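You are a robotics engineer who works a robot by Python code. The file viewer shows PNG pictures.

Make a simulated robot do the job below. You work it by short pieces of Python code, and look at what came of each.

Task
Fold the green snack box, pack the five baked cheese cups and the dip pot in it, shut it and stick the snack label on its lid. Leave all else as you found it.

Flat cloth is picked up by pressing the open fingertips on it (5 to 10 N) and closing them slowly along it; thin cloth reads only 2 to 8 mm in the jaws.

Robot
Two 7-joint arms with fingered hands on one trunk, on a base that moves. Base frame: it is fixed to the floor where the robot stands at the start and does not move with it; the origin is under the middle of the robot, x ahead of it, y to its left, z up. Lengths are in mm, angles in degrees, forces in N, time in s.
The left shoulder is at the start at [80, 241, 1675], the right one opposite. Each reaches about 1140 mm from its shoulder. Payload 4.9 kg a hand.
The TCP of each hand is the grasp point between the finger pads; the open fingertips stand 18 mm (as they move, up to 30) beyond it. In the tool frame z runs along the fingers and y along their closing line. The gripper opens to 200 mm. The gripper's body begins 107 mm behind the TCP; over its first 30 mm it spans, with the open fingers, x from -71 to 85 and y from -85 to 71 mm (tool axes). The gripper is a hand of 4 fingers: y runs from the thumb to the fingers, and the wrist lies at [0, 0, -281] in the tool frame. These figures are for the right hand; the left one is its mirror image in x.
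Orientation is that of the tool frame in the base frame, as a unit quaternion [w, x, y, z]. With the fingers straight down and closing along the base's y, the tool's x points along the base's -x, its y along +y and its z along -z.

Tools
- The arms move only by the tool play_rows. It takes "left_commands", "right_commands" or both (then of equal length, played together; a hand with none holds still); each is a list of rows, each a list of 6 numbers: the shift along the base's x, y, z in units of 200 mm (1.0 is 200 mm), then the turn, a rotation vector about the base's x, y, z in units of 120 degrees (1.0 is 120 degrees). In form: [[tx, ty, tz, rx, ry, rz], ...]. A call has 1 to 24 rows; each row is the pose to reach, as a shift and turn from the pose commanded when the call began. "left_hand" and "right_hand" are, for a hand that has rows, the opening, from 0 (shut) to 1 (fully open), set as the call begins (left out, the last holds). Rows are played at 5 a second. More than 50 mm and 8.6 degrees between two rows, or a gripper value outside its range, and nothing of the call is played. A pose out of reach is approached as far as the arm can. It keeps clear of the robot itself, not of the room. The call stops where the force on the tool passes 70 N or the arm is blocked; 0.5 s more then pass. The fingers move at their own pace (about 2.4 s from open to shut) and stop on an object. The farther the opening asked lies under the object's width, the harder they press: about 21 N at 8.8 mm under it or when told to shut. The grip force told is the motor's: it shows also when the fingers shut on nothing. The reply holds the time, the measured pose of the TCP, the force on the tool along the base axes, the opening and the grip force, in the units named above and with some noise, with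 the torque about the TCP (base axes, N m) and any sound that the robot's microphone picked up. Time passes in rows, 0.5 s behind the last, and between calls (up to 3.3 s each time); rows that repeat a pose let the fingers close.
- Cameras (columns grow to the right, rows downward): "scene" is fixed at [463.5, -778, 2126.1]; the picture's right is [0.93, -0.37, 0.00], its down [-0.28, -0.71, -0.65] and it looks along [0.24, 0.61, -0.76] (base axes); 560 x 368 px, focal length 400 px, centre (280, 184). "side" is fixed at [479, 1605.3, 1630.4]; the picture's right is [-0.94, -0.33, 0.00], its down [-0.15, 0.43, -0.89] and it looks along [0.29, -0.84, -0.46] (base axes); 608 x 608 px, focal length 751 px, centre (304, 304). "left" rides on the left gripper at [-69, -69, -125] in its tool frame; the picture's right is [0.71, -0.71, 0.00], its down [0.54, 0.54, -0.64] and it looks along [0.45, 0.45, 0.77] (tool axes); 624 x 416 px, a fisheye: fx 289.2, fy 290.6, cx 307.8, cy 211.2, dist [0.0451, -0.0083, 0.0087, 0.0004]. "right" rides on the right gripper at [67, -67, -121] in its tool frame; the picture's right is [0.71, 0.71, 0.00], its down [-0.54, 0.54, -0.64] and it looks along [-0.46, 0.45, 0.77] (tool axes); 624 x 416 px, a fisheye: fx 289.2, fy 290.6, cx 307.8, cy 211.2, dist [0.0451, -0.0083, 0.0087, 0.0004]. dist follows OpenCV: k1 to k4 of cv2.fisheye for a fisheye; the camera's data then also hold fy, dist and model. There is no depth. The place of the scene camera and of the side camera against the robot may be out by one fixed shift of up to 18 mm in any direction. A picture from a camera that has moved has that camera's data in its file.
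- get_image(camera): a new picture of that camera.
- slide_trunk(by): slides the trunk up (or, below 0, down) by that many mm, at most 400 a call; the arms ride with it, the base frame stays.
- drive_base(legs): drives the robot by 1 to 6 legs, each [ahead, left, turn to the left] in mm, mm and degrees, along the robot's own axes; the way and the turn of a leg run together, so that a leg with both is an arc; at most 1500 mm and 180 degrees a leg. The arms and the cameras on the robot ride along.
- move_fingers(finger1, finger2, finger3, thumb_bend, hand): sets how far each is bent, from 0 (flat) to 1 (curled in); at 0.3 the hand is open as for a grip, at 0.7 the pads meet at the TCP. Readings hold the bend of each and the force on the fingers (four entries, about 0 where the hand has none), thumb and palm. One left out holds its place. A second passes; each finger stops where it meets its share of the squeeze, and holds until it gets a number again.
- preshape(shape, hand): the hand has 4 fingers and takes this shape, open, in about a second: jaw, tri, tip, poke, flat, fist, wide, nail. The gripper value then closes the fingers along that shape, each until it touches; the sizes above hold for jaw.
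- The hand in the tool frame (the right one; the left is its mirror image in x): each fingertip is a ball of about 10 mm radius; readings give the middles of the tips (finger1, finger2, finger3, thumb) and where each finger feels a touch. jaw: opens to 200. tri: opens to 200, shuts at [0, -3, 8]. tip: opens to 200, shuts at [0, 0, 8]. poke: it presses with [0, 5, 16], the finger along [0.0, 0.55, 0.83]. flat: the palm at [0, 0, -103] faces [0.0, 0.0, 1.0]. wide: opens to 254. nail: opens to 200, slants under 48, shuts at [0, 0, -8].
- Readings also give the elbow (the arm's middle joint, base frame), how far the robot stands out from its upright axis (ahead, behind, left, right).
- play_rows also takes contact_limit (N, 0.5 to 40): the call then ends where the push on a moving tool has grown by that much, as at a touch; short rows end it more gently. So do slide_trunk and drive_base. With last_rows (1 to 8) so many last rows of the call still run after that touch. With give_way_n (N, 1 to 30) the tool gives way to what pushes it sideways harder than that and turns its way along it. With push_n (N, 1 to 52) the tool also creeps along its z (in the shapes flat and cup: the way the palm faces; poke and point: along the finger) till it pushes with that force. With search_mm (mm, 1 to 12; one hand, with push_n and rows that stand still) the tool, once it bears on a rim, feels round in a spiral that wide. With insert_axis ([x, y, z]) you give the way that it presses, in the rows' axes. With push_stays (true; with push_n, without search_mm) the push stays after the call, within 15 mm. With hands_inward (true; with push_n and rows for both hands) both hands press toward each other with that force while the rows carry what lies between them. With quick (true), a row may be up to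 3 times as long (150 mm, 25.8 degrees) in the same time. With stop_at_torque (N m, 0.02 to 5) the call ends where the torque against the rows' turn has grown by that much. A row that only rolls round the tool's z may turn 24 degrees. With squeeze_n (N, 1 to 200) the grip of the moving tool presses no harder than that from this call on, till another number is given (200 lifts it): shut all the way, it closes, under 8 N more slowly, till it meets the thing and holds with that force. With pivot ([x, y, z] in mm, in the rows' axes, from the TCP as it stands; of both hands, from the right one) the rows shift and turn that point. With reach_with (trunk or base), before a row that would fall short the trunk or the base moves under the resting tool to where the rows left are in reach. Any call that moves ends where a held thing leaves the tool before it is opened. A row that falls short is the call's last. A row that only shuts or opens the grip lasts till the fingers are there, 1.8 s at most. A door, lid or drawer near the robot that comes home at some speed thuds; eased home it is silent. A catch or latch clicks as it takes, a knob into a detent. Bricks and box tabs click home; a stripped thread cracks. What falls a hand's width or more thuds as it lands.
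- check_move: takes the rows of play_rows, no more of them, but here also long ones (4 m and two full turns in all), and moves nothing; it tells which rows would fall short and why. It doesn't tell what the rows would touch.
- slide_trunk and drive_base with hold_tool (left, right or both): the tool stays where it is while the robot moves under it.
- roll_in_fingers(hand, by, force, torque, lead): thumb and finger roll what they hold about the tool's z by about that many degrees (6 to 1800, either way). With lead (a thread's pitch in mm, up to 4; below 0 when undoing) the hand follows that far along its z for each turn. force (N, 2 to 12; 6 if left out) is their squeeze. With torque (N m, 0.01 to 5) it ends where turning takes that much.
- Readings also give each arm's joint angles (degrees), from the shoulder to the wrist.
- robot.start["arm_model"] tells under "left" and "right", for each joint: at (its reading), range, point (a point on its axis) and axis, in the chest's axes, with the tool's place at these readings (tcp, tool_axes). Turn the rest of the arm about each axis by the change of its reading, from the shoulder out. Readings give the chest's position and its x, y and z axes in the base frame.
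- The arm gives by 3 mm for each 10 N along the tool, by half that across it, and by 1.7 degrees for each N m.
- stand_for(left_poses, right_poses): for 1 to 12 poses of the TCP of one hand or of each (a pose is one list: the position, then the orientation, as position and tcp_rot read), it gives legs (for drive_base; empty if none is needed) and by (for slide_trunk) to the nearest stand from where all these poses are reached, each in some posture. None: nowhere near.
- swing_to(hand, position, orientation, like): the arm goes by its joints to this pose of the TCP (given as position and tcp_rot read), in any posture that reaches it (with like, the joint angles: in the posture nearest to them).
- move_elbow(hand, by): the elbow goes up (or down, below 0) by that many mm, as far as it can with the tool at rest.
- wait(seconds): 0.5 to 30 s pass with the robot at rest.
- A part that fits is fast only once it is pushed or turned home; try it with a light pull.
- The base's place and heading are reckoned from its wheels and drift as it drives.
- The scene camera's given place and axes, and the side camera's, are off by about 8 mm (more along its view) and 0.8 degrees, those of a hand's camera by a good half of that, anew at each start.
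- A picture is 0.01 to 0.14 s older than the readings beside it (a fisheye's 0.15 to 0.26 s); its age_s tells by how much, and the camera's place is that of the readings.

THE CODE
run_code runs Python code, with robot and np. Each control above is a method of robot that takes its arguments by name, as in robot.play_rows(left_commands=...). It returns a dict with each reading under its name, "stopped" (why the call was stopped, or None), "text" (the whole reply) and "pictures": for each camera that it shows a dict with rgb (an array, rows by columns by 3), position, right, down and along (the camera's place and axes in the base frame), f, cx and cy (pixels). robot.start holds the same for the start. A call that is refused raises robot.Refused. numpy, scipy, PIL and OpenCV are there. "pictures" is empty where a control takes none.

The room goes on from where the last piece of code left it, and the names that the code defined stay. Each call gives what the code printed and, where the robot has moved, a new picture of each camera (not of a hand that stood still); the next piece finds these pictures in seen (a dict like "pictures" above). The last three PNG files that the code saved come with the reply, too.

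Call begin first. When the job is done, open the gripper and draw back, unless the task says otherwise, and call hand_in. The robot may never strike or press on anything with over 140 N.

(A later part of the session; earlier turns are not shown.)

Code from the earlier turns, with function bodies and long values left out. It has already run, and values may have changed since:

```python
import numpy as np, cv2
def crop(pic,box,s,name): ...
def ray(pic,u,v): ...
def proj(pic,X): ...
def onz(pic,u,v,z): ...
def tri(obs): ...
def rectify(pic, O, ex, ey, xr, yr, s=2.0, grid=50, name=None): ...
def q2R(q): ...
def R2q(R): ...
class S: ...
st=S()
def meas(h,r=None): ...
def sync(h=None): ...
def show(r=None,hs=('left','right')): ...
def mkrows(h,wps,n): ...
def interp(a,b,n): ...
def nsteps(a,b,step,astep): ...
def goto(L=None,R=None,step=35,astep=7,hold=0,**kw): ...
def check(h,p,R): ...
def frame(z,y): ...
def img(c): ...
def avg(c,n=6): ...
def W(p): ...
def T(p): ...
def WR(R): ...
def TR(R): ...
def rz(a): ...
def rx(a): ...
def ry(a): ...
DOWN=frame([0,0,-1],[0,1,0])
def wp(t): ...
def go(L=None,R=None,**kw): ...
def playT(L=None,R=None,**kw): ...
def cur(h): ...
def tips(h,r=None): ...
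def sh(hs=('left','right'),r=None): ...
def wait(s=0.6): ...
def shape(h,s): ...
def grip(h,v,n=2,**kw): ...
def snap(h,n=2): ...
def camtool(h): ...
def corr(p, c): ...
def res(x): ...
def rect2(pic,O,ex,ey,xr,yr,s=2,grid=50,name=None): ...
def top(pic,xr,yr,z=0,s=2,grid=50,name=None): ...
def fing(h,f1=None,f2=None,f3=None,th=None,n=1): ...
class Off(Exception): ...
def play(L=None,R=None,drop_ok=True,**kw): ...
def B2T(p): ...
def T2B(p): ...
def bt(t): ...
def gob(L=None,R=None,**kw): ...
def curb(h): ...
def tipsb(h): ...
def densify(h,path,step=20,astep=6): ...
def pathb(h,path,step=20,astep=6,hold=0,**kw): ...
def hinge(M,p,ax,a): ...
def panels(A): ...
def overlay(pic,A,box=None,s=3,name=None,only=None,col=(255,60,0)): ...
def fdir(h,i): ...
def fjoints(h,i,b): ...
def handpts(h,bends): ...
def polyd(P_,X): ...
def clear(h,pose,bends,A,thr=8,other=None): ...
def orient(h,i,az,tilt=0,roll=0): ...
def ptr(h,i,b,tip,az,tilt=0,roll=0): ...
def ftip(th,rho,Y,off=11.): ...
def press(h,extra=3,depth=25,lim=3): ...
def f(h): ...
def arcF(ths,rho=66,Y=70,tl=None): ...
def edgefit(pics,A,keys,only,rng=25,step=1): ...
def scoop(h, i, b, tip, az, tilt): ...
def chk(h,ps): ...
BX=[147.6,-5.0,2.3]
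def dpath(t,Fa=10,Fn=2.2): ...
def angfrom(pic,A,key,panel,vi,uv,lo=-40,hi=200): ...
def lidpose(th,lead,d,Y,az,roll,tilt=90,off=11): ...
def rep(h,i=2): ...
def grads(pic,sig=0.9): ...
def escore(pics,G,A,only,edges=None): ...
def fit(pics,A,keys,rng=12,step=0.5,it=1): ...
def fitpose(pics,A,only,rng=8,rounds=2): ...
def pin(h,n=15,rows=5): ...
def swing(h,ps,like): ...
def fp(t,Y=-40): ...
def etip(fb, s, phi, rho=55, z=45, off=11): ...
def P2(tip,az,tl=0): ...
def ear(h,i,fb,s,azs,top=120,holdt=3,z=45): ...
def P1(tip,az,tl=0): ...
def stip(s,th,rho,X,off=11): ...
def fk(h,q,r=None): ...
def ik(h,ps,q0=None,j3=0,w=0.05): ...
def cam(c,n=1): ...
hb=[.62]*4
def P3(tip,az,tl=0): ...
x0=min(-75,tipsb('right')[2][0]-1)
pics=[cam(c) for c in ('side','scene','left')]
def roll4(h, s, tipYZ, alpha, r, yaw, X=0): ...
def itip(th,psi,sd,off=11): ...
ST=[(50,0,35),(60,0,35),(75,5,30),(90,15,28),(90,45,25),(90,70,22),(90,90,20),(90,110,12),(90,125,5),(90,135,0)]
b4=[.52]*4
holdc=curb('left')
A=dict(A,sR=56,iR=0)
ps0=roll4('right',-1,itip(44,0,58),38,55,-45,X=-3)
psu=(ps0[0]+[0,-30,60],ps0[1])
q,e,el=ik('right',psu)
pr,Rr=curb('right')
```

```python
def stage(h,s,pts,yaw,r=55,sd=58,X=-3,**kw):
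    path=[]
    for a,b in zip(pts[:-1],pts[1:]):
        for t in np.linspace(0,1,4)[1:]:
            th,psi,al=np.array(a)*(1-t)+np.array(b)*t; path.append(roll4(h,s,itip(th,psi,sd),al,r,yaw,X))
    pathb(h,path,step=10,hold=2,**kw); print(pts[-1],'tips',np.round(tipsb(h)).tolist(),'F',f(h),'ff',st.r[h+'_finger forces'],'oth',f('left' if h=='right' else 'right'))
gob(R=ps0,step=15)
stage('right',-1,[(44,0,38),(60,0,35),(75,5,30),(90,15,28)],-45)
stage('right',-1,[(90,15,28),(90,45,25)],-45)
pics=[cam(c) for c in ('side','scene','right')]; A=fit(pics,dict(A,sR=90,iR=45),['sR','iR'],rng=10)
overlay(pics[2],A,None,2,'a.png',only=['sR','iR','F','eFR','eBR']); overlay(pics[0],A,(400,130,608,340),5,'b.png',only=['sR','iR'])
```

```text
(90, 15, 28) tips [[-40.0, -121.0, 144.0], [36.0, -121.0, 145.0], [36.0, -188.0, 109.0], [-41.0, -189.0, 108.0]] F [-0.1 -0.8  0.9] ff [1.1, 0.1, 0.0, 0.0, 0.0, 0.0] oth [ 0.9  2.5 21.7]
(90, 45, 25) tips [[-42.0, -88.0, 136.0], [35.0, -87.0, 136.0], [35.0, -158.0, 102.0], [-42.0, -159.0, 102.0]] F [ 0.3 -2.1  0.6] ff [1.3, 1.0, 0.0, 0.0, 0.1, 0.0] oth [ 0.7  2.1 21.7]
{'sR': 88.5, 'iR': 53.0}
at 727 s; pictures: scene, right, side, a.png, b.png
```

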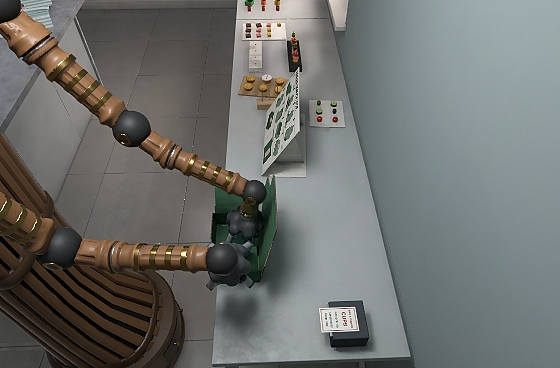

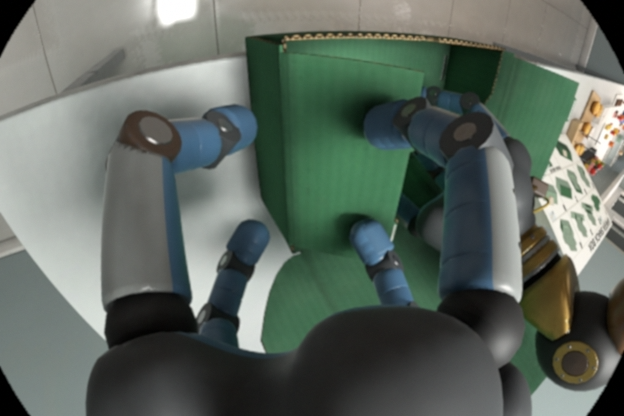

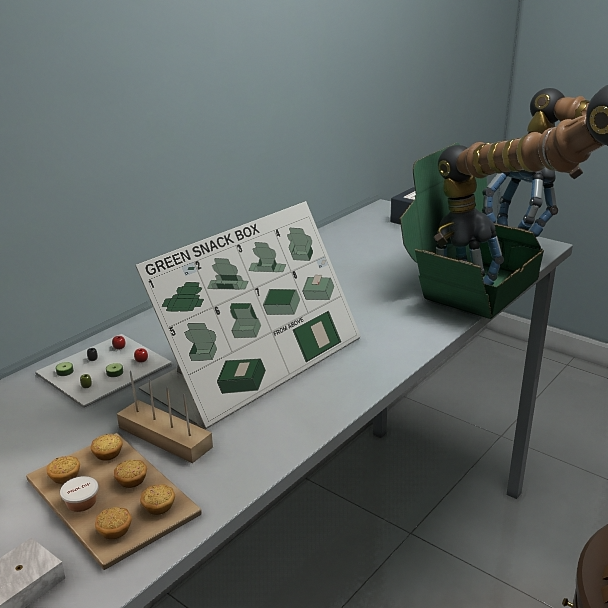

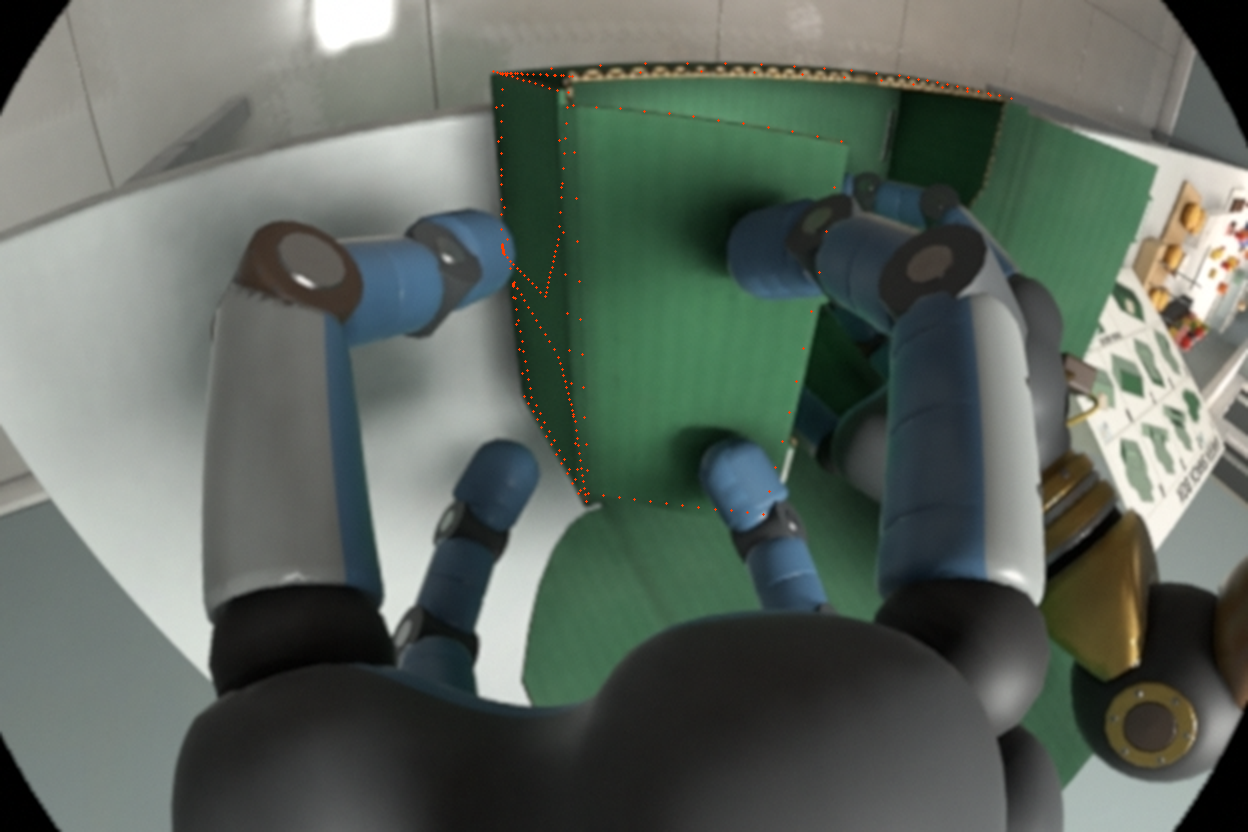

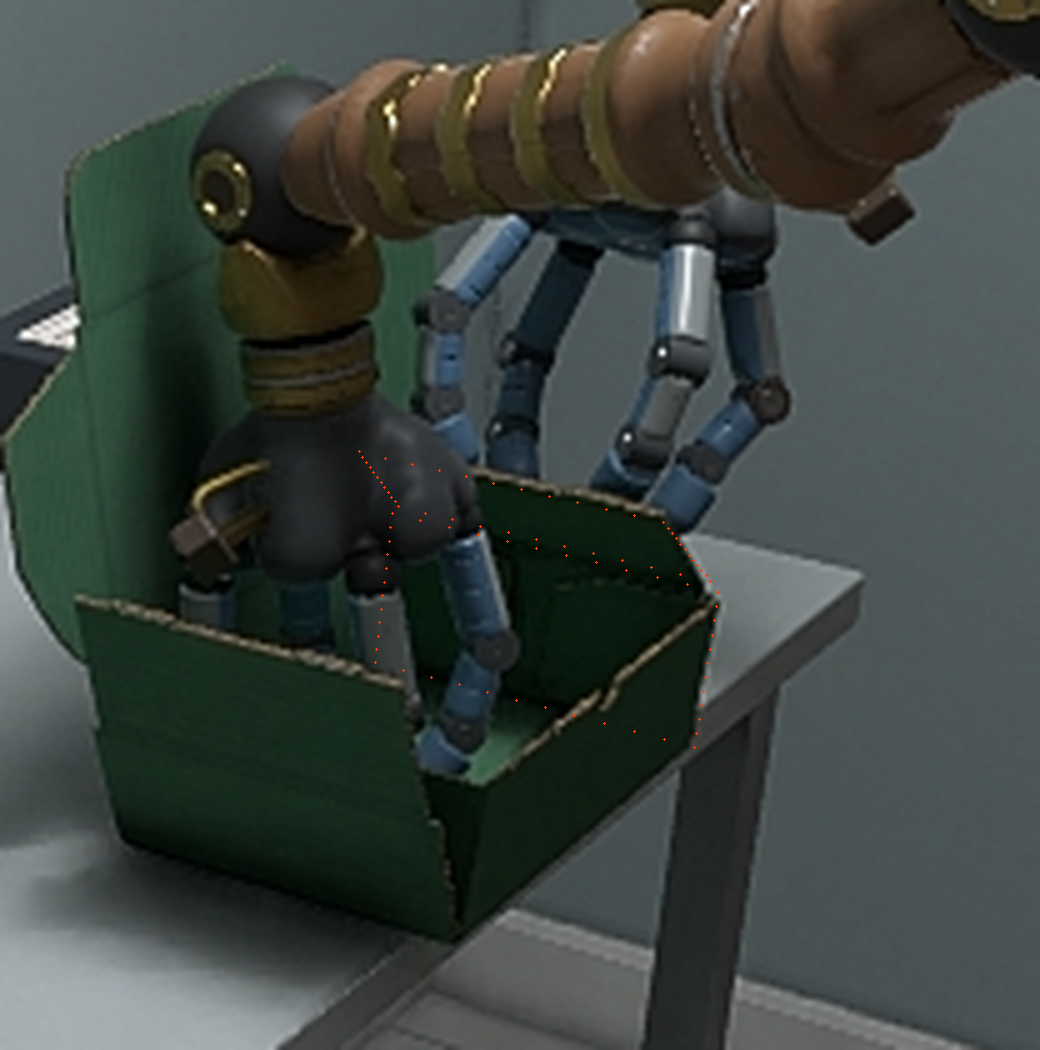

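```python
sync('left'); pl,Rl=curb('left')
pathb('left',[(np.array([0,40,pl[2]-2]),rz(-225)*DOWN)],step=3,astep=2,hold=3,push_n=16,push_stays=True,insert_axis=[0,0,-1]); pin('left',22); sh(['left'])
stage('right',-1,[(90,45,25),(90,70,21)],-45)
stage('right',-1,[(90,70,21),(90,90,18)],-45)
stage('right',-1,[(90,90,18),(90,110,13)],-45)
pics=[cam(c) for c in ('side','scene','right')]; A=fit(pics,dict(A,sR=88,iR=115,B=86,lid=-1),['sR','iR','B','F'],rng=8)
overlay(pics[2],A,None,2,'a.png',only=['sR','iR','F','B']); overlay(pics[0],A,(400,130,608,340),5,'b.png',only=['sR','iR'])
```

```text
t 730.8 stopped None
  left p [ 57.3 -18.5  19.2] z [-0.01, -0.01, -1.0] F [ 1.1 -2.4 21.4] w 40.5 ff [3.0, 5.5, 5.6, 0.1, 5.0, 0.0] j [-23, 20, 3, 61, -1, -81, -115]
     tips [[39.9, -0.2, 12.7], [40.4, -38.3, 13.1], [77.7, -36.8, 12.7], [75.1, 0.4, 12.8]]
(90, 70, 21) tips [[-42.0, -73.0, 116.0], [34.0, -72.0, 117.0], [35.0, -144.0, 89.0], [-42.0, -145.0, 88.0]] F [-0.1 -1.   1.8] ff [0.6, 1.3, 0.0, 0.1, 0.0, 0.0] oth [ 0.8 -2.8 22.6]
(90, 90, 18) tips [[-44.0, -62.0, 97.0], [35.0, -61.0, 97.0], [35.0, -135.0, 73.0], [-42.0, -136.0, 73.0]] F [ 0.1 -0.6  1.2] ff [1.2, 0.5, 0.0, 0.0, 0.0, 0.1] oth [ 0.6 -2.9 23.1]
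(90, 110, 13) tips [[-42.0, -62.0, 76.0], [35.0, -62.0, 76.0], [35.0, -137.0, 58.0], [-43.0, -138.0, 58.0]] F [ 0.4 -0.2  2. ] ff [1.8, 0.1, 0.1, 0.0, 0.0, 0.0] oth [ 0.5 -2.7 22.7]
{'sR': 88.0, 'iR': 118.5, 'B': 89.0, 'F': 85.0}
at 735 s; pictures: scene, right, left, side, a.png, b.png
```

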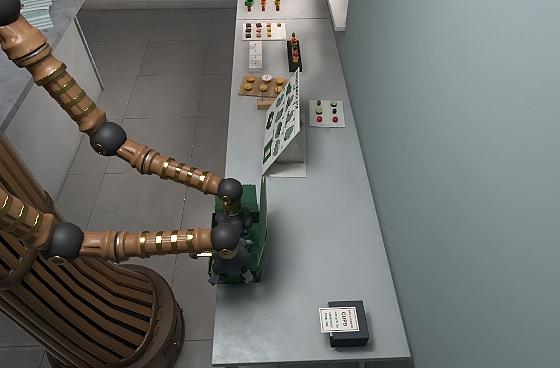

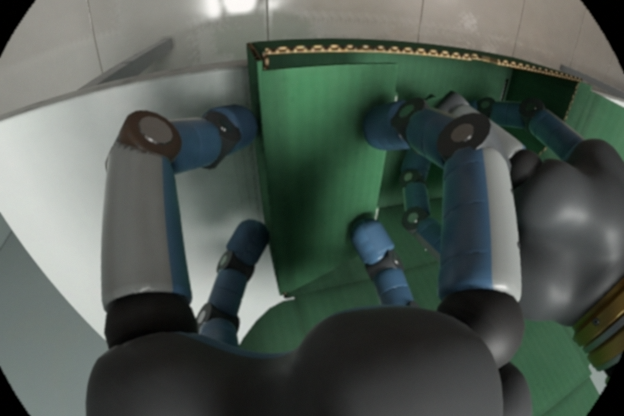

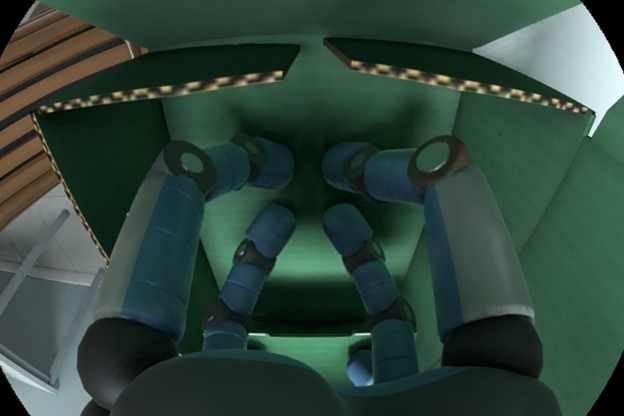

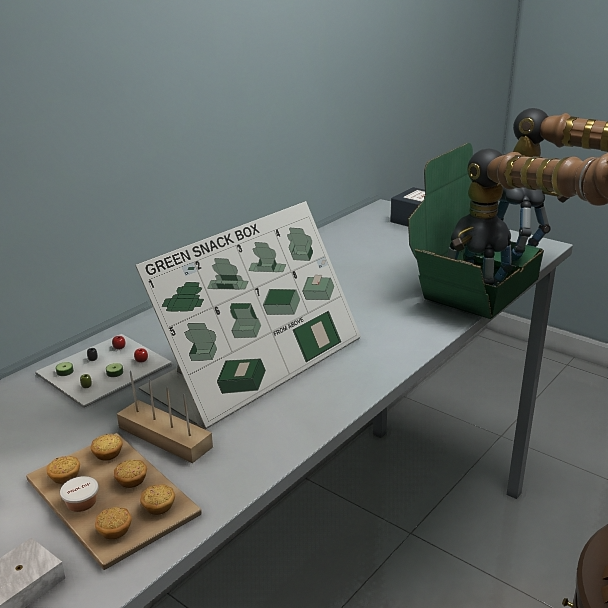

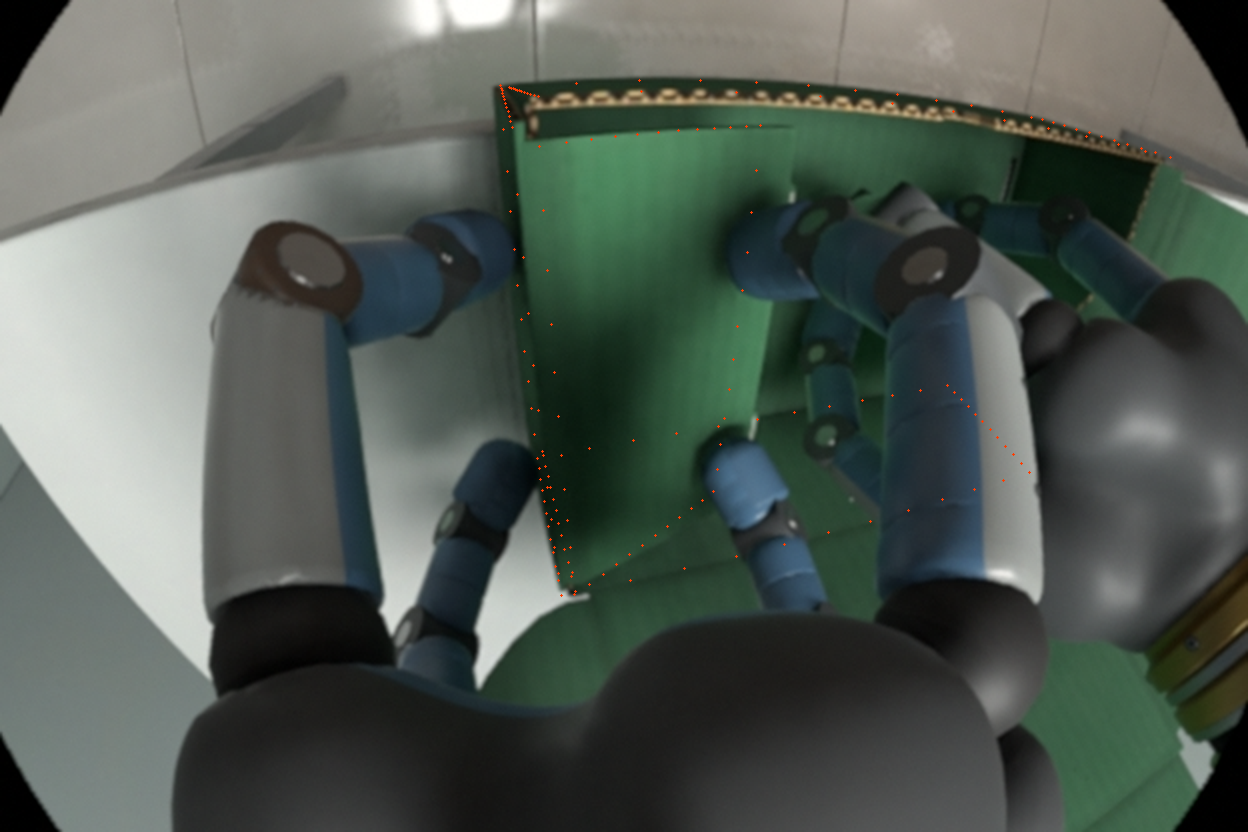

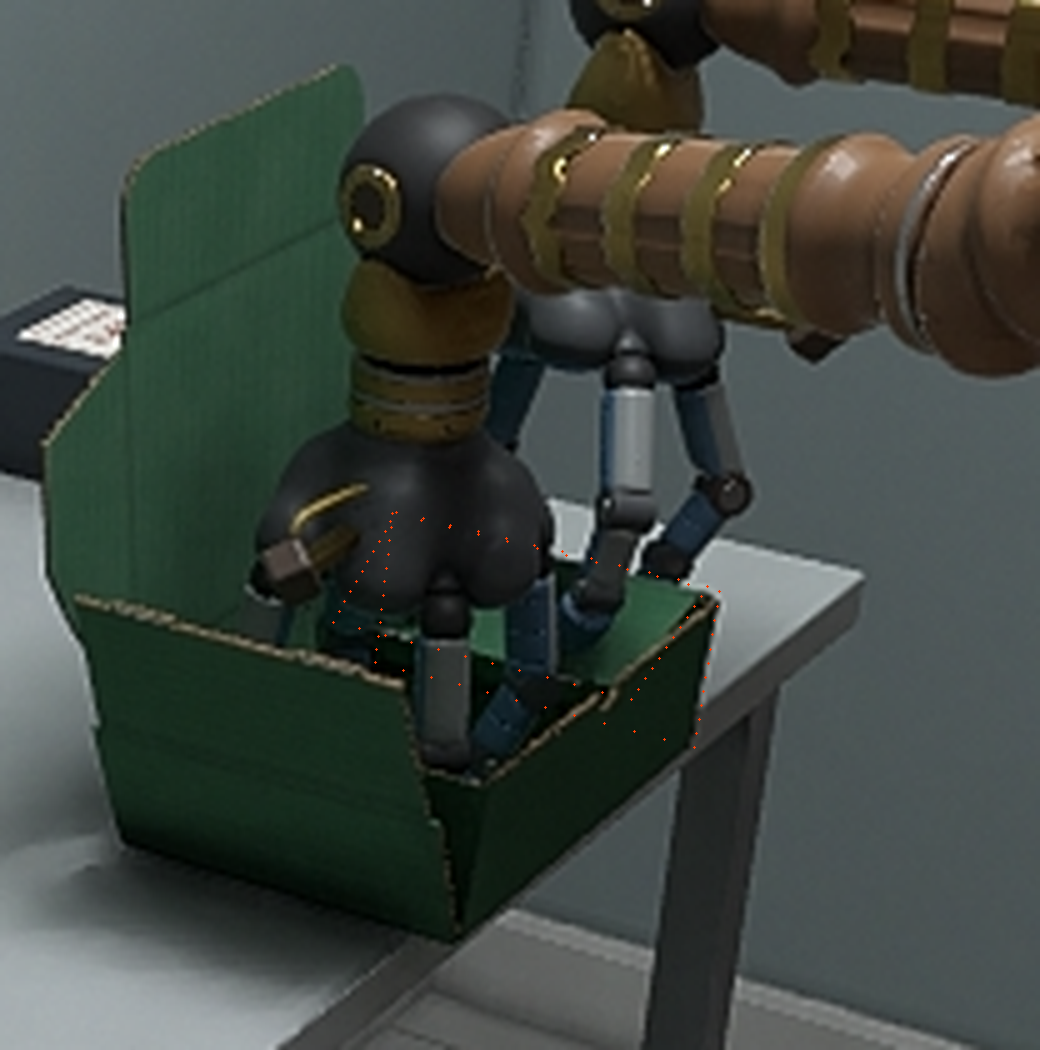

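```python
import inspect
print(A, BX)
print(tipsb('right'), curb('right'))
```

```text
{'F': 85.0, 'B': 89.0, 'eFL': 91.0, 'eFR': 84.0, 'eBL': 91.0, 'eBR': 85.0, 'sL': 60.5, 'sR': 88.0, 'iL': 3, 'iR': 118.5, 'lid': -1, 'dL': 0, 'dR': 18.0, 'tuck': 0} [59.5, -57.5, 0.6]
[[ -42.   -62.1   75.8]
 [  34.5  -61.6   75.7]
 [  34.6 -137.2   58.3]
 [ -42.7 -138.3   58. ]] (array([  -3. , -102.5,   72.8]), Rotation.from_matrix(array([[-0.7,  0.7,  0. ],
                            [ 0.7,  0.7,  0.2],
                            [ 0.2,  0.2, -1. ]])))
at 735 s; pictures: none, as the robot has not moved
```

```python
stage('right',-1,[(90,110,13),(90,125,5)],-45)
stage('right',-1,[(90,125,5),(90,135,0)],-45)
```

```text
(90, 125, 5) tips [[-42.0, -65.0, 59.0], [35.0, -64.0, 59.0], [36.0, -141.0, 52.0], [-42.0, -142.0, 52.0]] F [0.5 0.3 1.5] ff [1.5, 0.1, 0.0, 0.1, 0.0, 0.1] oth [ 0.6 -3.5 22.2]
(90, 135, 0) tips [[-42.0, -69.0, 49.0], [35.0, -68.0, 48.0], [35.0, -146.0, 48.0], [-42.0, -147.0, 48.0]] F [-0.1  0.9  1.5] ff [1.3, 0.5, 0.0, 0.0, 0.0, 0.0] oth [ 0.7 -3.1 22.3]
at 737 s; pictures: scene, right, side
```

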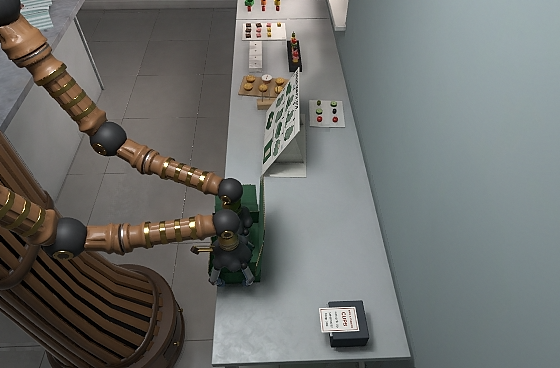

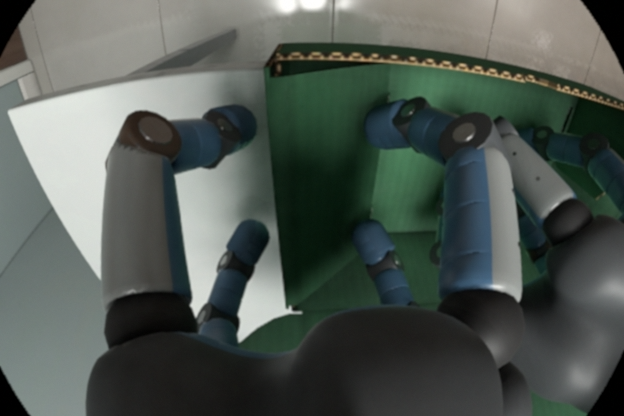

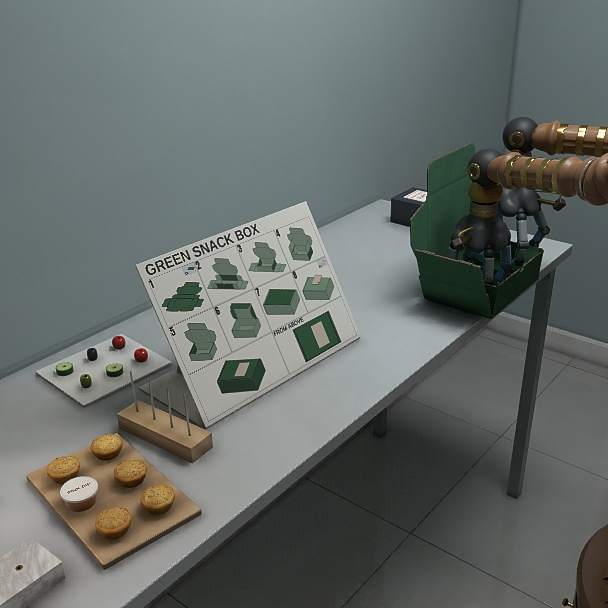

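```python
pr=cam(seen['right'],'right'); ps=cam(seen['side'],'side'); pc=cam(seen['scene'],'scene')
A=fit([pr],dict(A,iR=138),['sR','iR'],rng=10,it=2)
overlay(pr,A,(100,0,624,416),2,'a.png',only=['sR','iR','bR','F','base','eFR','eBR'])
print(panels(A).keys())
crop(pr,(150,20,520,340),3,'b.png')
```

```text
Traceback (most recent call last):
  File "code76", line 1, in <module>
    pr=cam(seen['right'],'right'); ps=cam(seen['side'],'side'); pc=cam(seen['scene'],'scene')
  File "code64", line 4, in cam
    p=corr(avg(c,n),CC[c])
           ~~~^^^^^
  File "code5", line 3, in avg
    ps=[img(c) for _ in range(n)]; p=dict(ps[-1]); p['rgb']=np.mean([q['rgb'].astype(float) for q in ps],0).round().astype(np.uint8); return p
                        ~~~~~^^^
TypeError: 'str' object cannot be interpreted as an integer
at 737 s; pictures: none, as the robot has not moved
```

```python
pr=cam('right',2)
A=fit([pr],dict(A,iR=138),['sR','iR'],rng=10,it=2)
overlay(pr,A,(100,0,624,416),2,'a.png',only=['sR','iR','bR','F','base','eFR','eBR'])
crop(pr,(150,20,520,340),3,'b.png')
```

```text
{'sR': 88.0, 'iR': 141.0}
at 737 s; pictures: a.png, b.png
```

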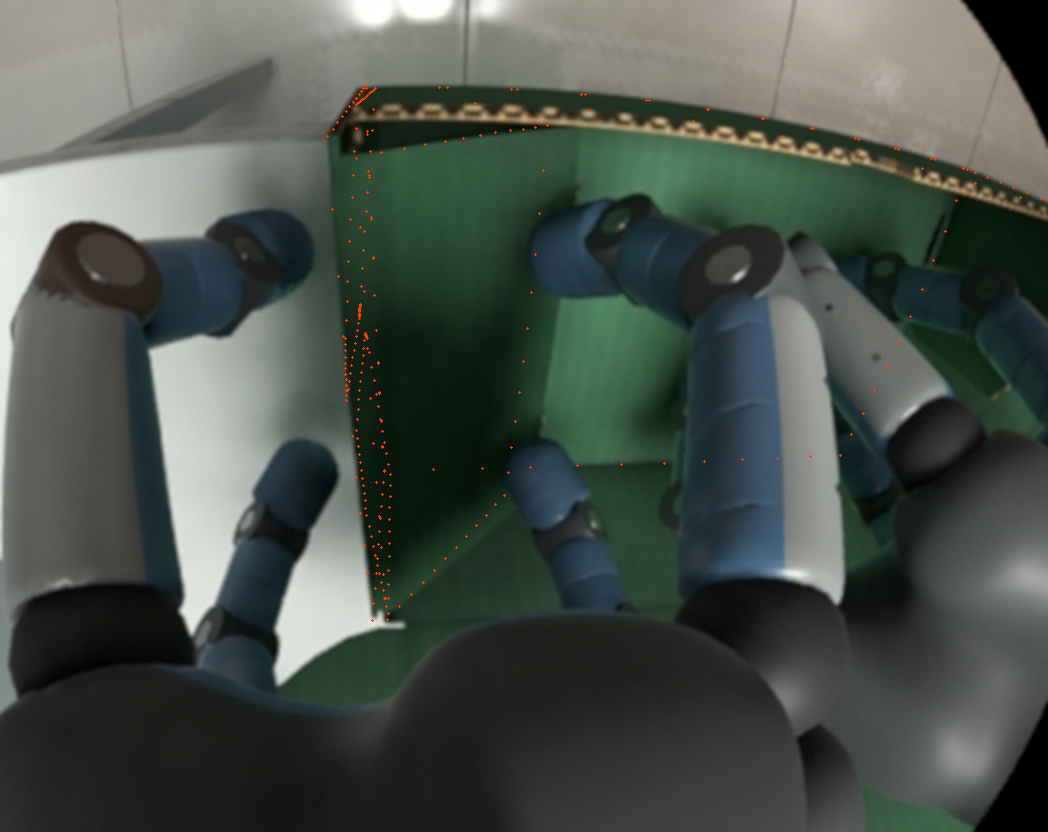

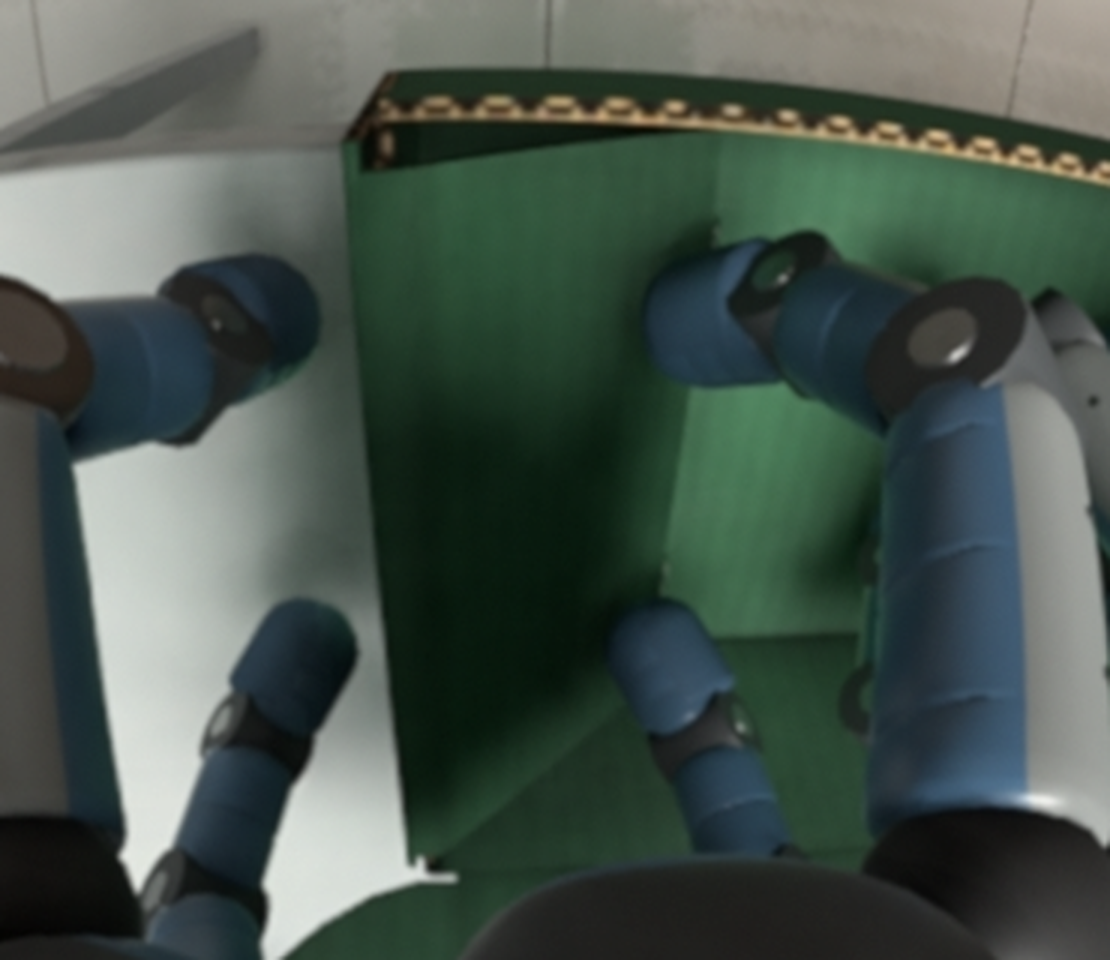

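```python
def pinch_step(h,s,r,z,yaw,Yo=139,X=-3,**kw):
    R=rz(yaw)*DOWN
    p=np.array([X,s*(Yo-0.7071*r),z+8])
    pathb(h,[(p,R)],step=4,hold=2,**{h+'_hand':max(0,(r-10)/100)},**kw)
    print(r,'tips',np.round(tipsb(h)).tolist(),'F',f(h),'ff',st.r[h+'_finger forces'],'oth',f('left' if h=='right' else 'right'))
pinch_step('right',-1,47,43,-45,Yo=141)
pinch_step('right',-1,38,38,-45,Yo=139)
pinch_step('right',-1,30,34,-45,Yo=138)
```

```text
47 tips [[-35.0, -72.0, 46.0], [29.0, -71.0, 46.0], [27.0, -136.0, 47.0], [-34.0, -137.0, 45.0]] F [-0.   1.9  0.7] ff [1.2, 1.2, 0.2, 0.0, 0.0, 0.0] oth [ 0.6 -3.6 22.6]
  >> stopped in row 3 (right hand): the held thing left the tool; the commanded pose is now the measured one
38 tips [[-34.0, -80.0, 39.0], [28.0, -79.0, 38.0], [27.0, -142.0, 39.0], [-34.0, -143.0, 37.0]] F [-0.2  1.1  1.7] ff [1.1, 1.2, 0.0, 0.1, 0.0, 0.0] oth [ 1.1 -3.3 22.4]
30 tips [[-34.0, -86.0, 36.0], [28.0, -86.0, 36.0], [26.0, -148.0, 36.0], [-34.0, -149.0, 34.0]] F [-0.7  1.3  1. ] ff [1.1, 0.9, 0.1, 0.1, 0.0, 0.0] oth [ 0.8 -3.1 22. ]
at 741 s; pictures: scene, right, side
```

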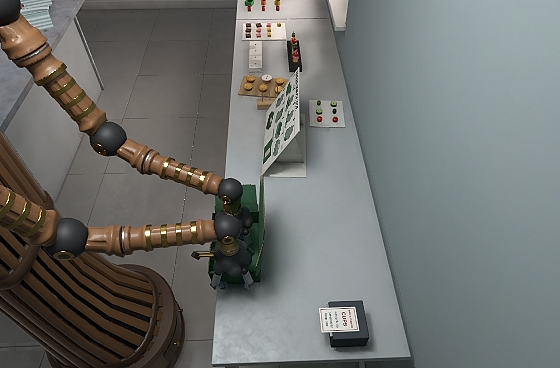

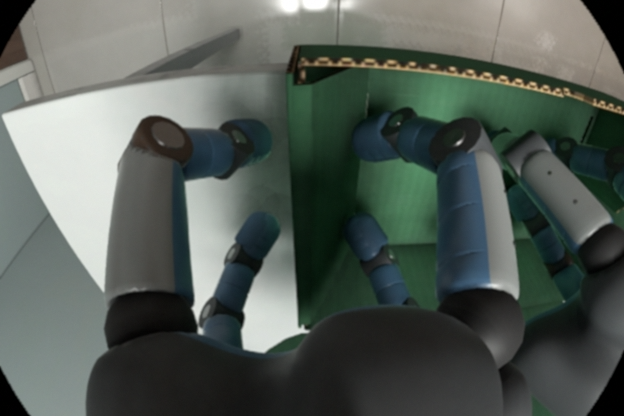

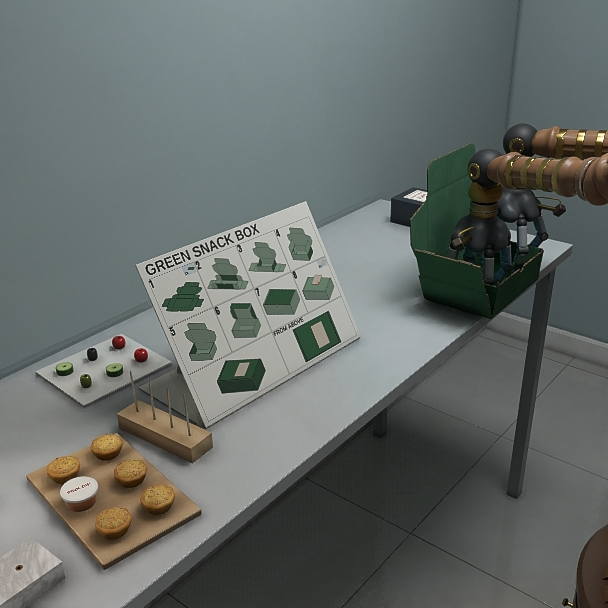

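```python
grip('right',0.2,6)
print(st.r['right_grip_width'],st.r['right_gripper_force'],np.round(tipsb('right')).tolist(),f('right'),st.r['right_finger forces'])
```

```text
76.6 5.1 [[-35.0, -86.0, 36.0], [27.0, -86.0, 35.0], [26.0, -149.0, 36.0], [-35.0, -149.0, 34.0]] [0.2 1.4 0.9] [0.7, 0.9, 0.0, 0.0, 0.0, 0.1]
at 744 s; pictures: scene, side
```

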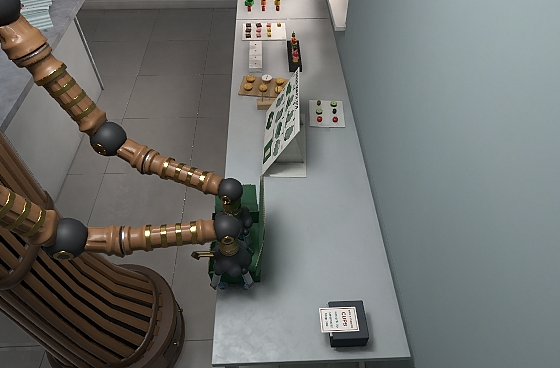

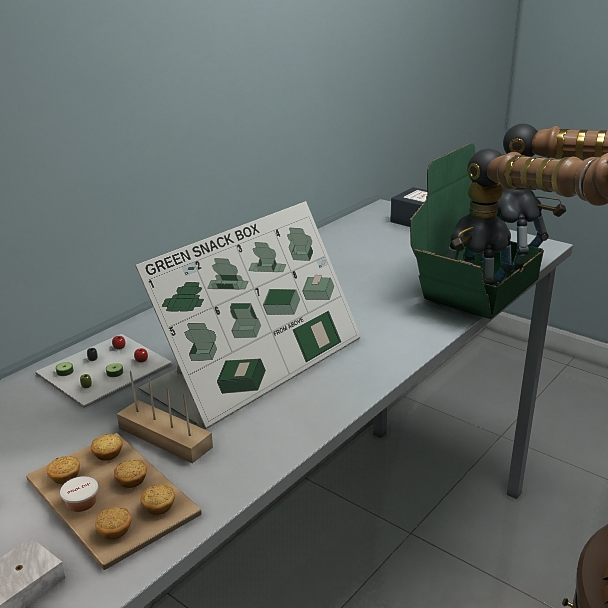

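```python
grip('right',0.21,5,squeeze_n=20)
print(st.r['right_grip_width'],st.r['right_gripper_force'],np.round(tipsb('right')).tolist(),f('right'),st.r['right_finger forces'])
```

```text
76.5 4.8 [[-34.0, -86.0, 35.0], [28.0, -86.0, 35.0], [27.0, -148.0, 35.0], [-34.0, -149.0, 33.0]] [0.1 1.  0.9] [0.5, 0.6, 0.0, 0.1, 0.0, 0.0]
at 753 s; pictures: scene, side
```

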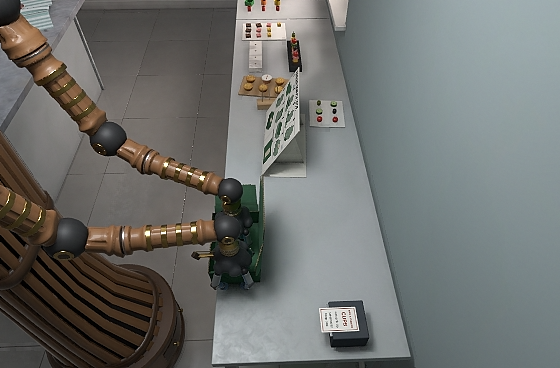

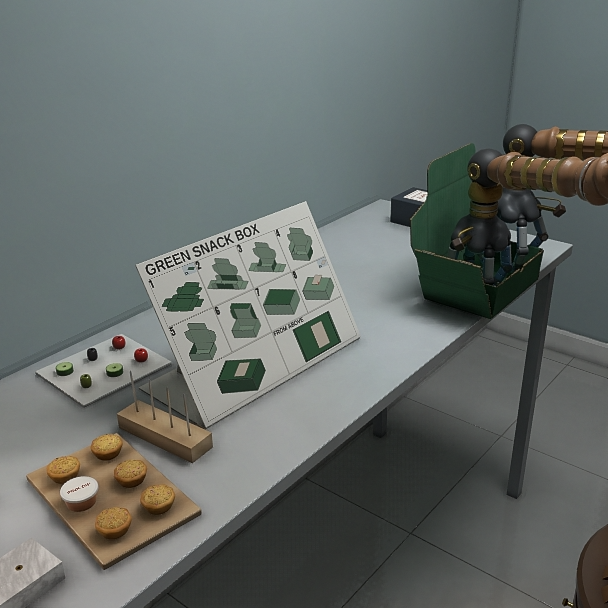

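```python
def show(h): print(st.r[h+'_bend'],np.round(tipsb(h)).tolist(),'F',f(h),'ff',st.r[h+'_finger forces'],'oth',f('left' if h=='right' else 'right'), [l for l in st.r['text'].split('\n') if not (l.startswith(('left_','right_','time','trunk','robot x','stands','chest','left joints','right joints')))])
fing('right',.6,.6,.6,.6); show('right')
fing('right',.62,.62,.62,.62); show('right')
pr=cam('right',1); crop(pr,(150,20,520,340),3,'b.png')
```

```text
[0.58, 0.58, 0.6, 0.6] [[-30.0, -92.0, 31.0], [25.0, -91.0, 31.0], [22.0, -143.0, 32.0], [-27.0, -143.0, 34.0]] F [-0.1  1.2  0.4] ff [0.9, 0.8, 0.0, 0.1, 0.0, 0.0] oth [ 0.4 -3.3 22.5] []
[0.63, 0.62, 0.62, 0.62] [[-21.0, -94.0, 33.0], [16.0, -94.0, 32.0], [19.0, -136.0, 32.0], [-24.0, -136.0, 32.0]] F [-0.1  4.1  0.6] ff [3.9, 3.1, 0.0, 0.0, 0.0, 0.0] oth [ 0.8 -3.7 22.1] []
at 757 s; pictures: scene, right, side, b.png
```

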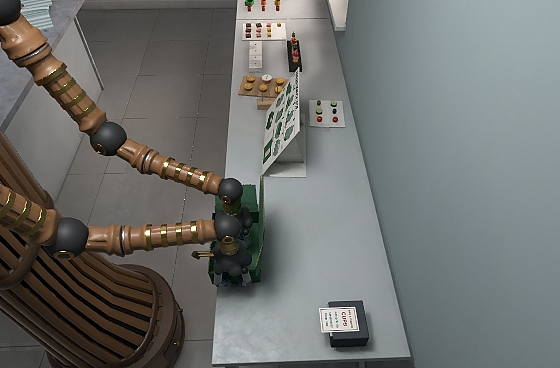

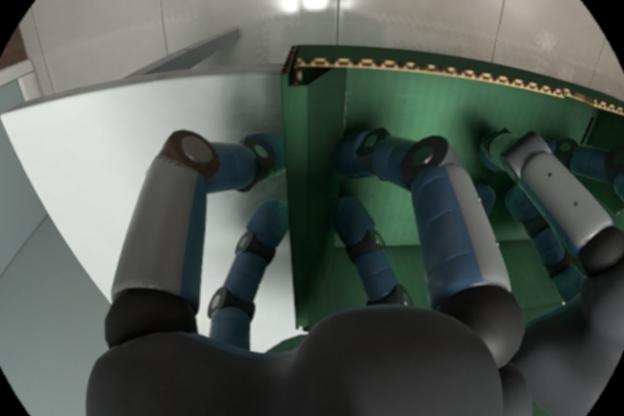

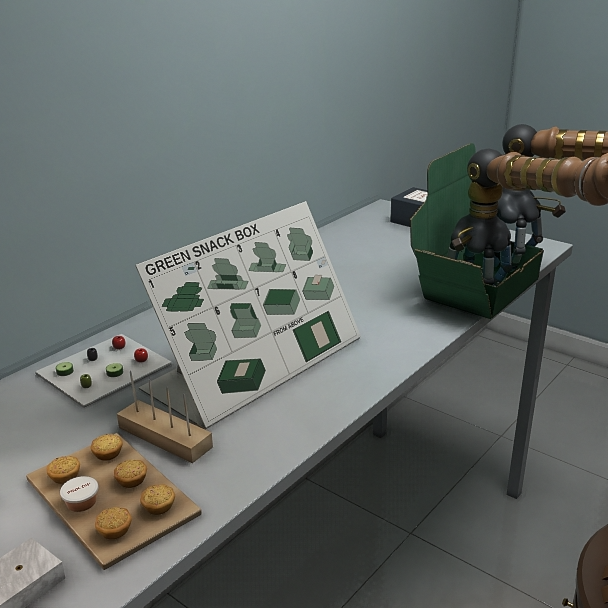

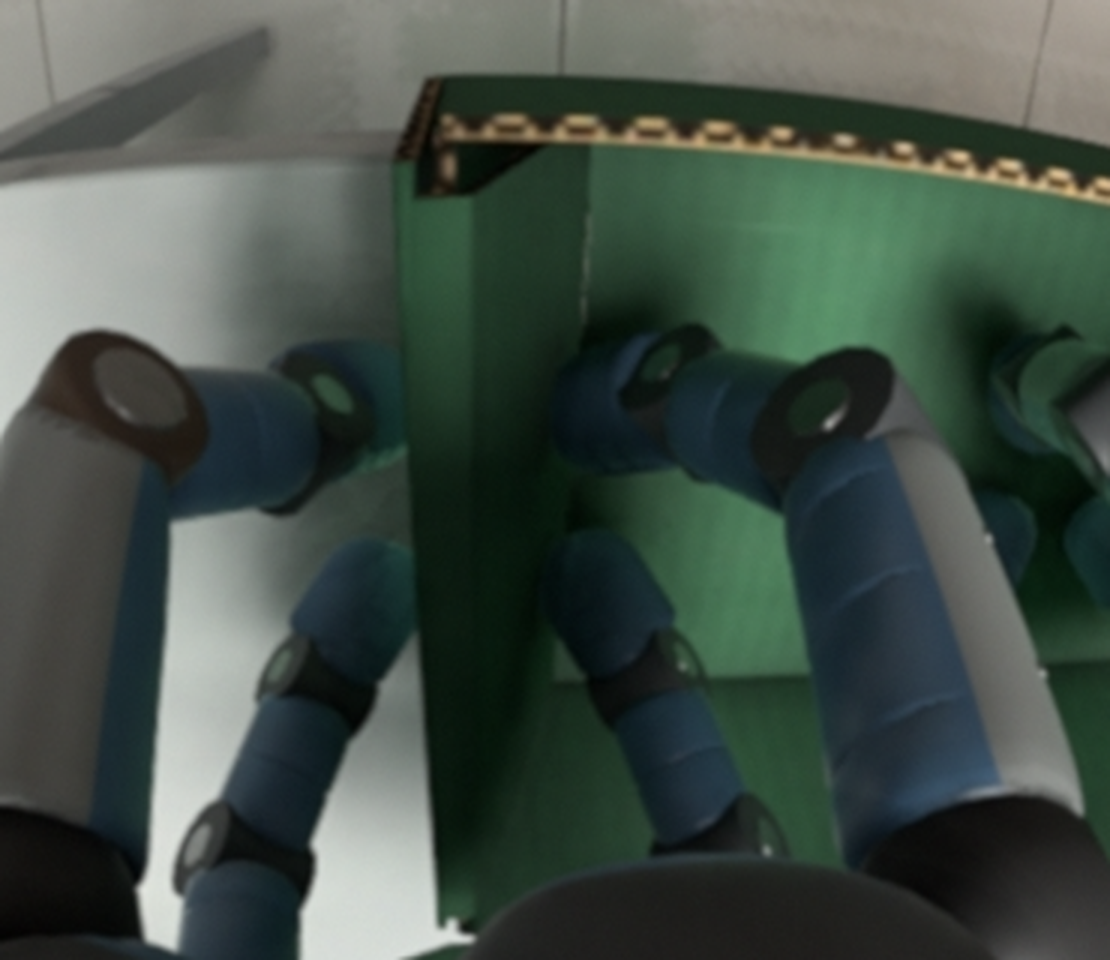

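```python
p,R=curb('right'); print(p)
pathb('right',[(np.array([-3,-121,40.]),rz(-45)*DOWN)],step=2,hold=2); show('right')
fing('right',.645,.645,.645,.645); show('right')
pr=cam('right',1); crop(pr,(150,20,520,340),3,'b.png')
```

```text
[  -3.  -116.8   42. ]
[0.6, 0.61, 0.62, 0.62] [[-25.0, -95.0, 32.0], [21.0, -96.0, 33.0], [20.0, -139.0, 33.0], [-23.0, -139.0, 33.0]] F [0.1 9.6 3.6] ff [6.5, 5.4, 0.0, 0.0, 0.0, 0.0] oth [ 1.3 -4.2 22.4] []
[0.6, 0.6, 0.64, 0.64] [[-24.0, -94.0, 29.0], [18.0, -94.0, 30.0], [15.0, -135.0, 33.0], [-19.0, -137.0, 33.0]] F [-0.5  9.6  6.1] ff [3.9, 6.9, 0.1, 0.0, 0.1, 0.0] oth [ 1.7 -4.7 22.3] []
at 759 s; pictures: scene, right, side, b.png
```

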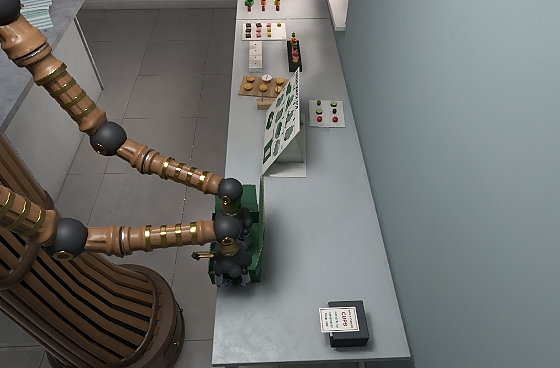

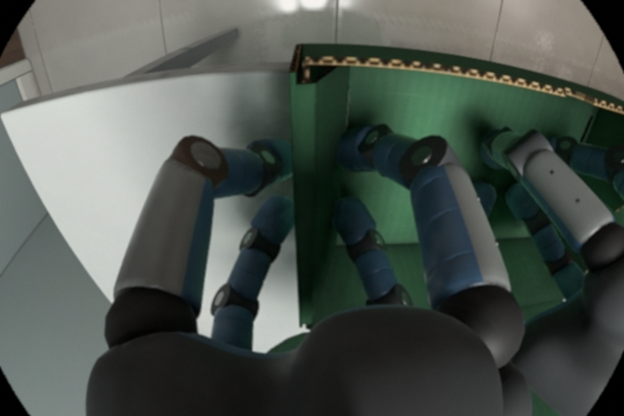

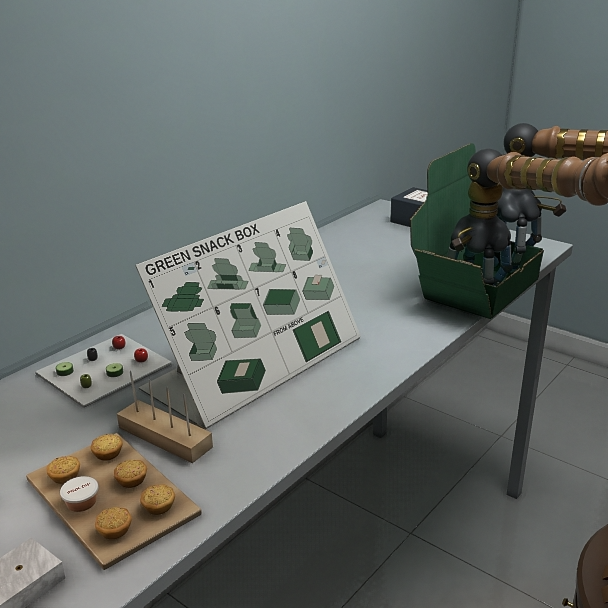

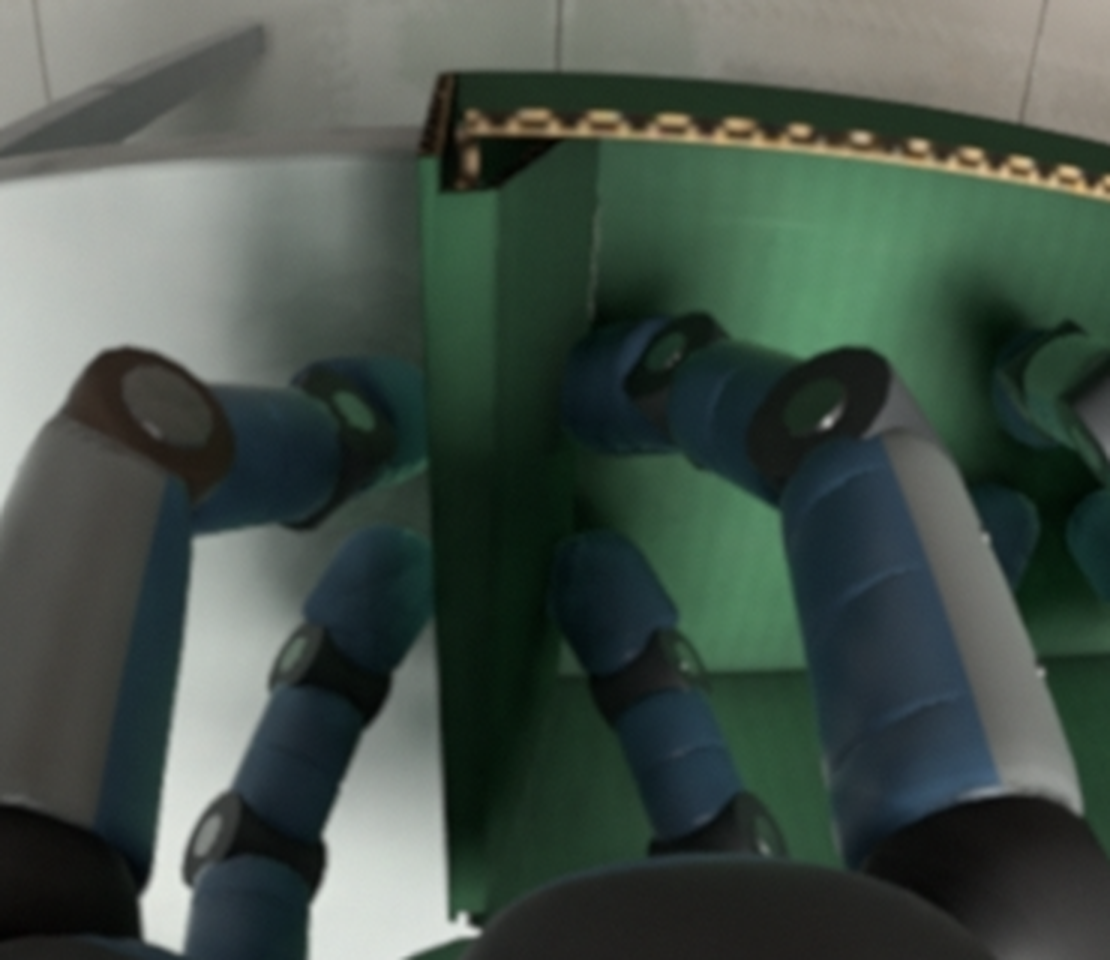

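```python
pathb('right',[(np.array([-3,-121,40.]),rz(-45)*DOWN)],step=2,hold=1,squeeze_n=200); show('right')
fing('right',.68,.68,.66,.66); show('right')
wait(1); show('right')
pr=cam('right',1); crop(pr,(150,20,520,340),3,'b.png')
```

```text
[0.6, 0.6, 0.64, 0.64] [[-22.0, -94.0, 29.0], [18.0, -94.0, 30.0], [15.0, -135.0, 33.0], [-19.0, -137.0, 33.0]] F [-0.5  8.7  7.3] ff [3.8, 7.0, 0.1, 0.0, 0.1, 0.0] oth [ 1.3 -4.4 21.9] []
[0.59, 0.59, 0.66, 0.67] [[-22.0, -94.0, 30.0], [18.0, -94.0, 30.0], [11.0, -134.0, 35.0], [-16.0, -133.0, 35.0]] F [-0.8  6.8  8.7] ff [8.7, 8.3, 3.5, 0.0, 6.8, 0.1] oth [ 1.8 -4.3 21.9] []
[0.6, 0.59, 0.65, 0.66] [[-22.0, -94.0, 29.0], [19.0, -95.0, 29.0], [15.0, -135.0, 35.0], [-16.0, -134.0, 34.0]] F [-0.6  6.1  8.7] ff [7.6, 7.3, 2.2, 0.0, 4.8, 0.0] oth [ 1.6 -3.9 22.3] []
at 761 s; pictures: scene, side, b.png
```

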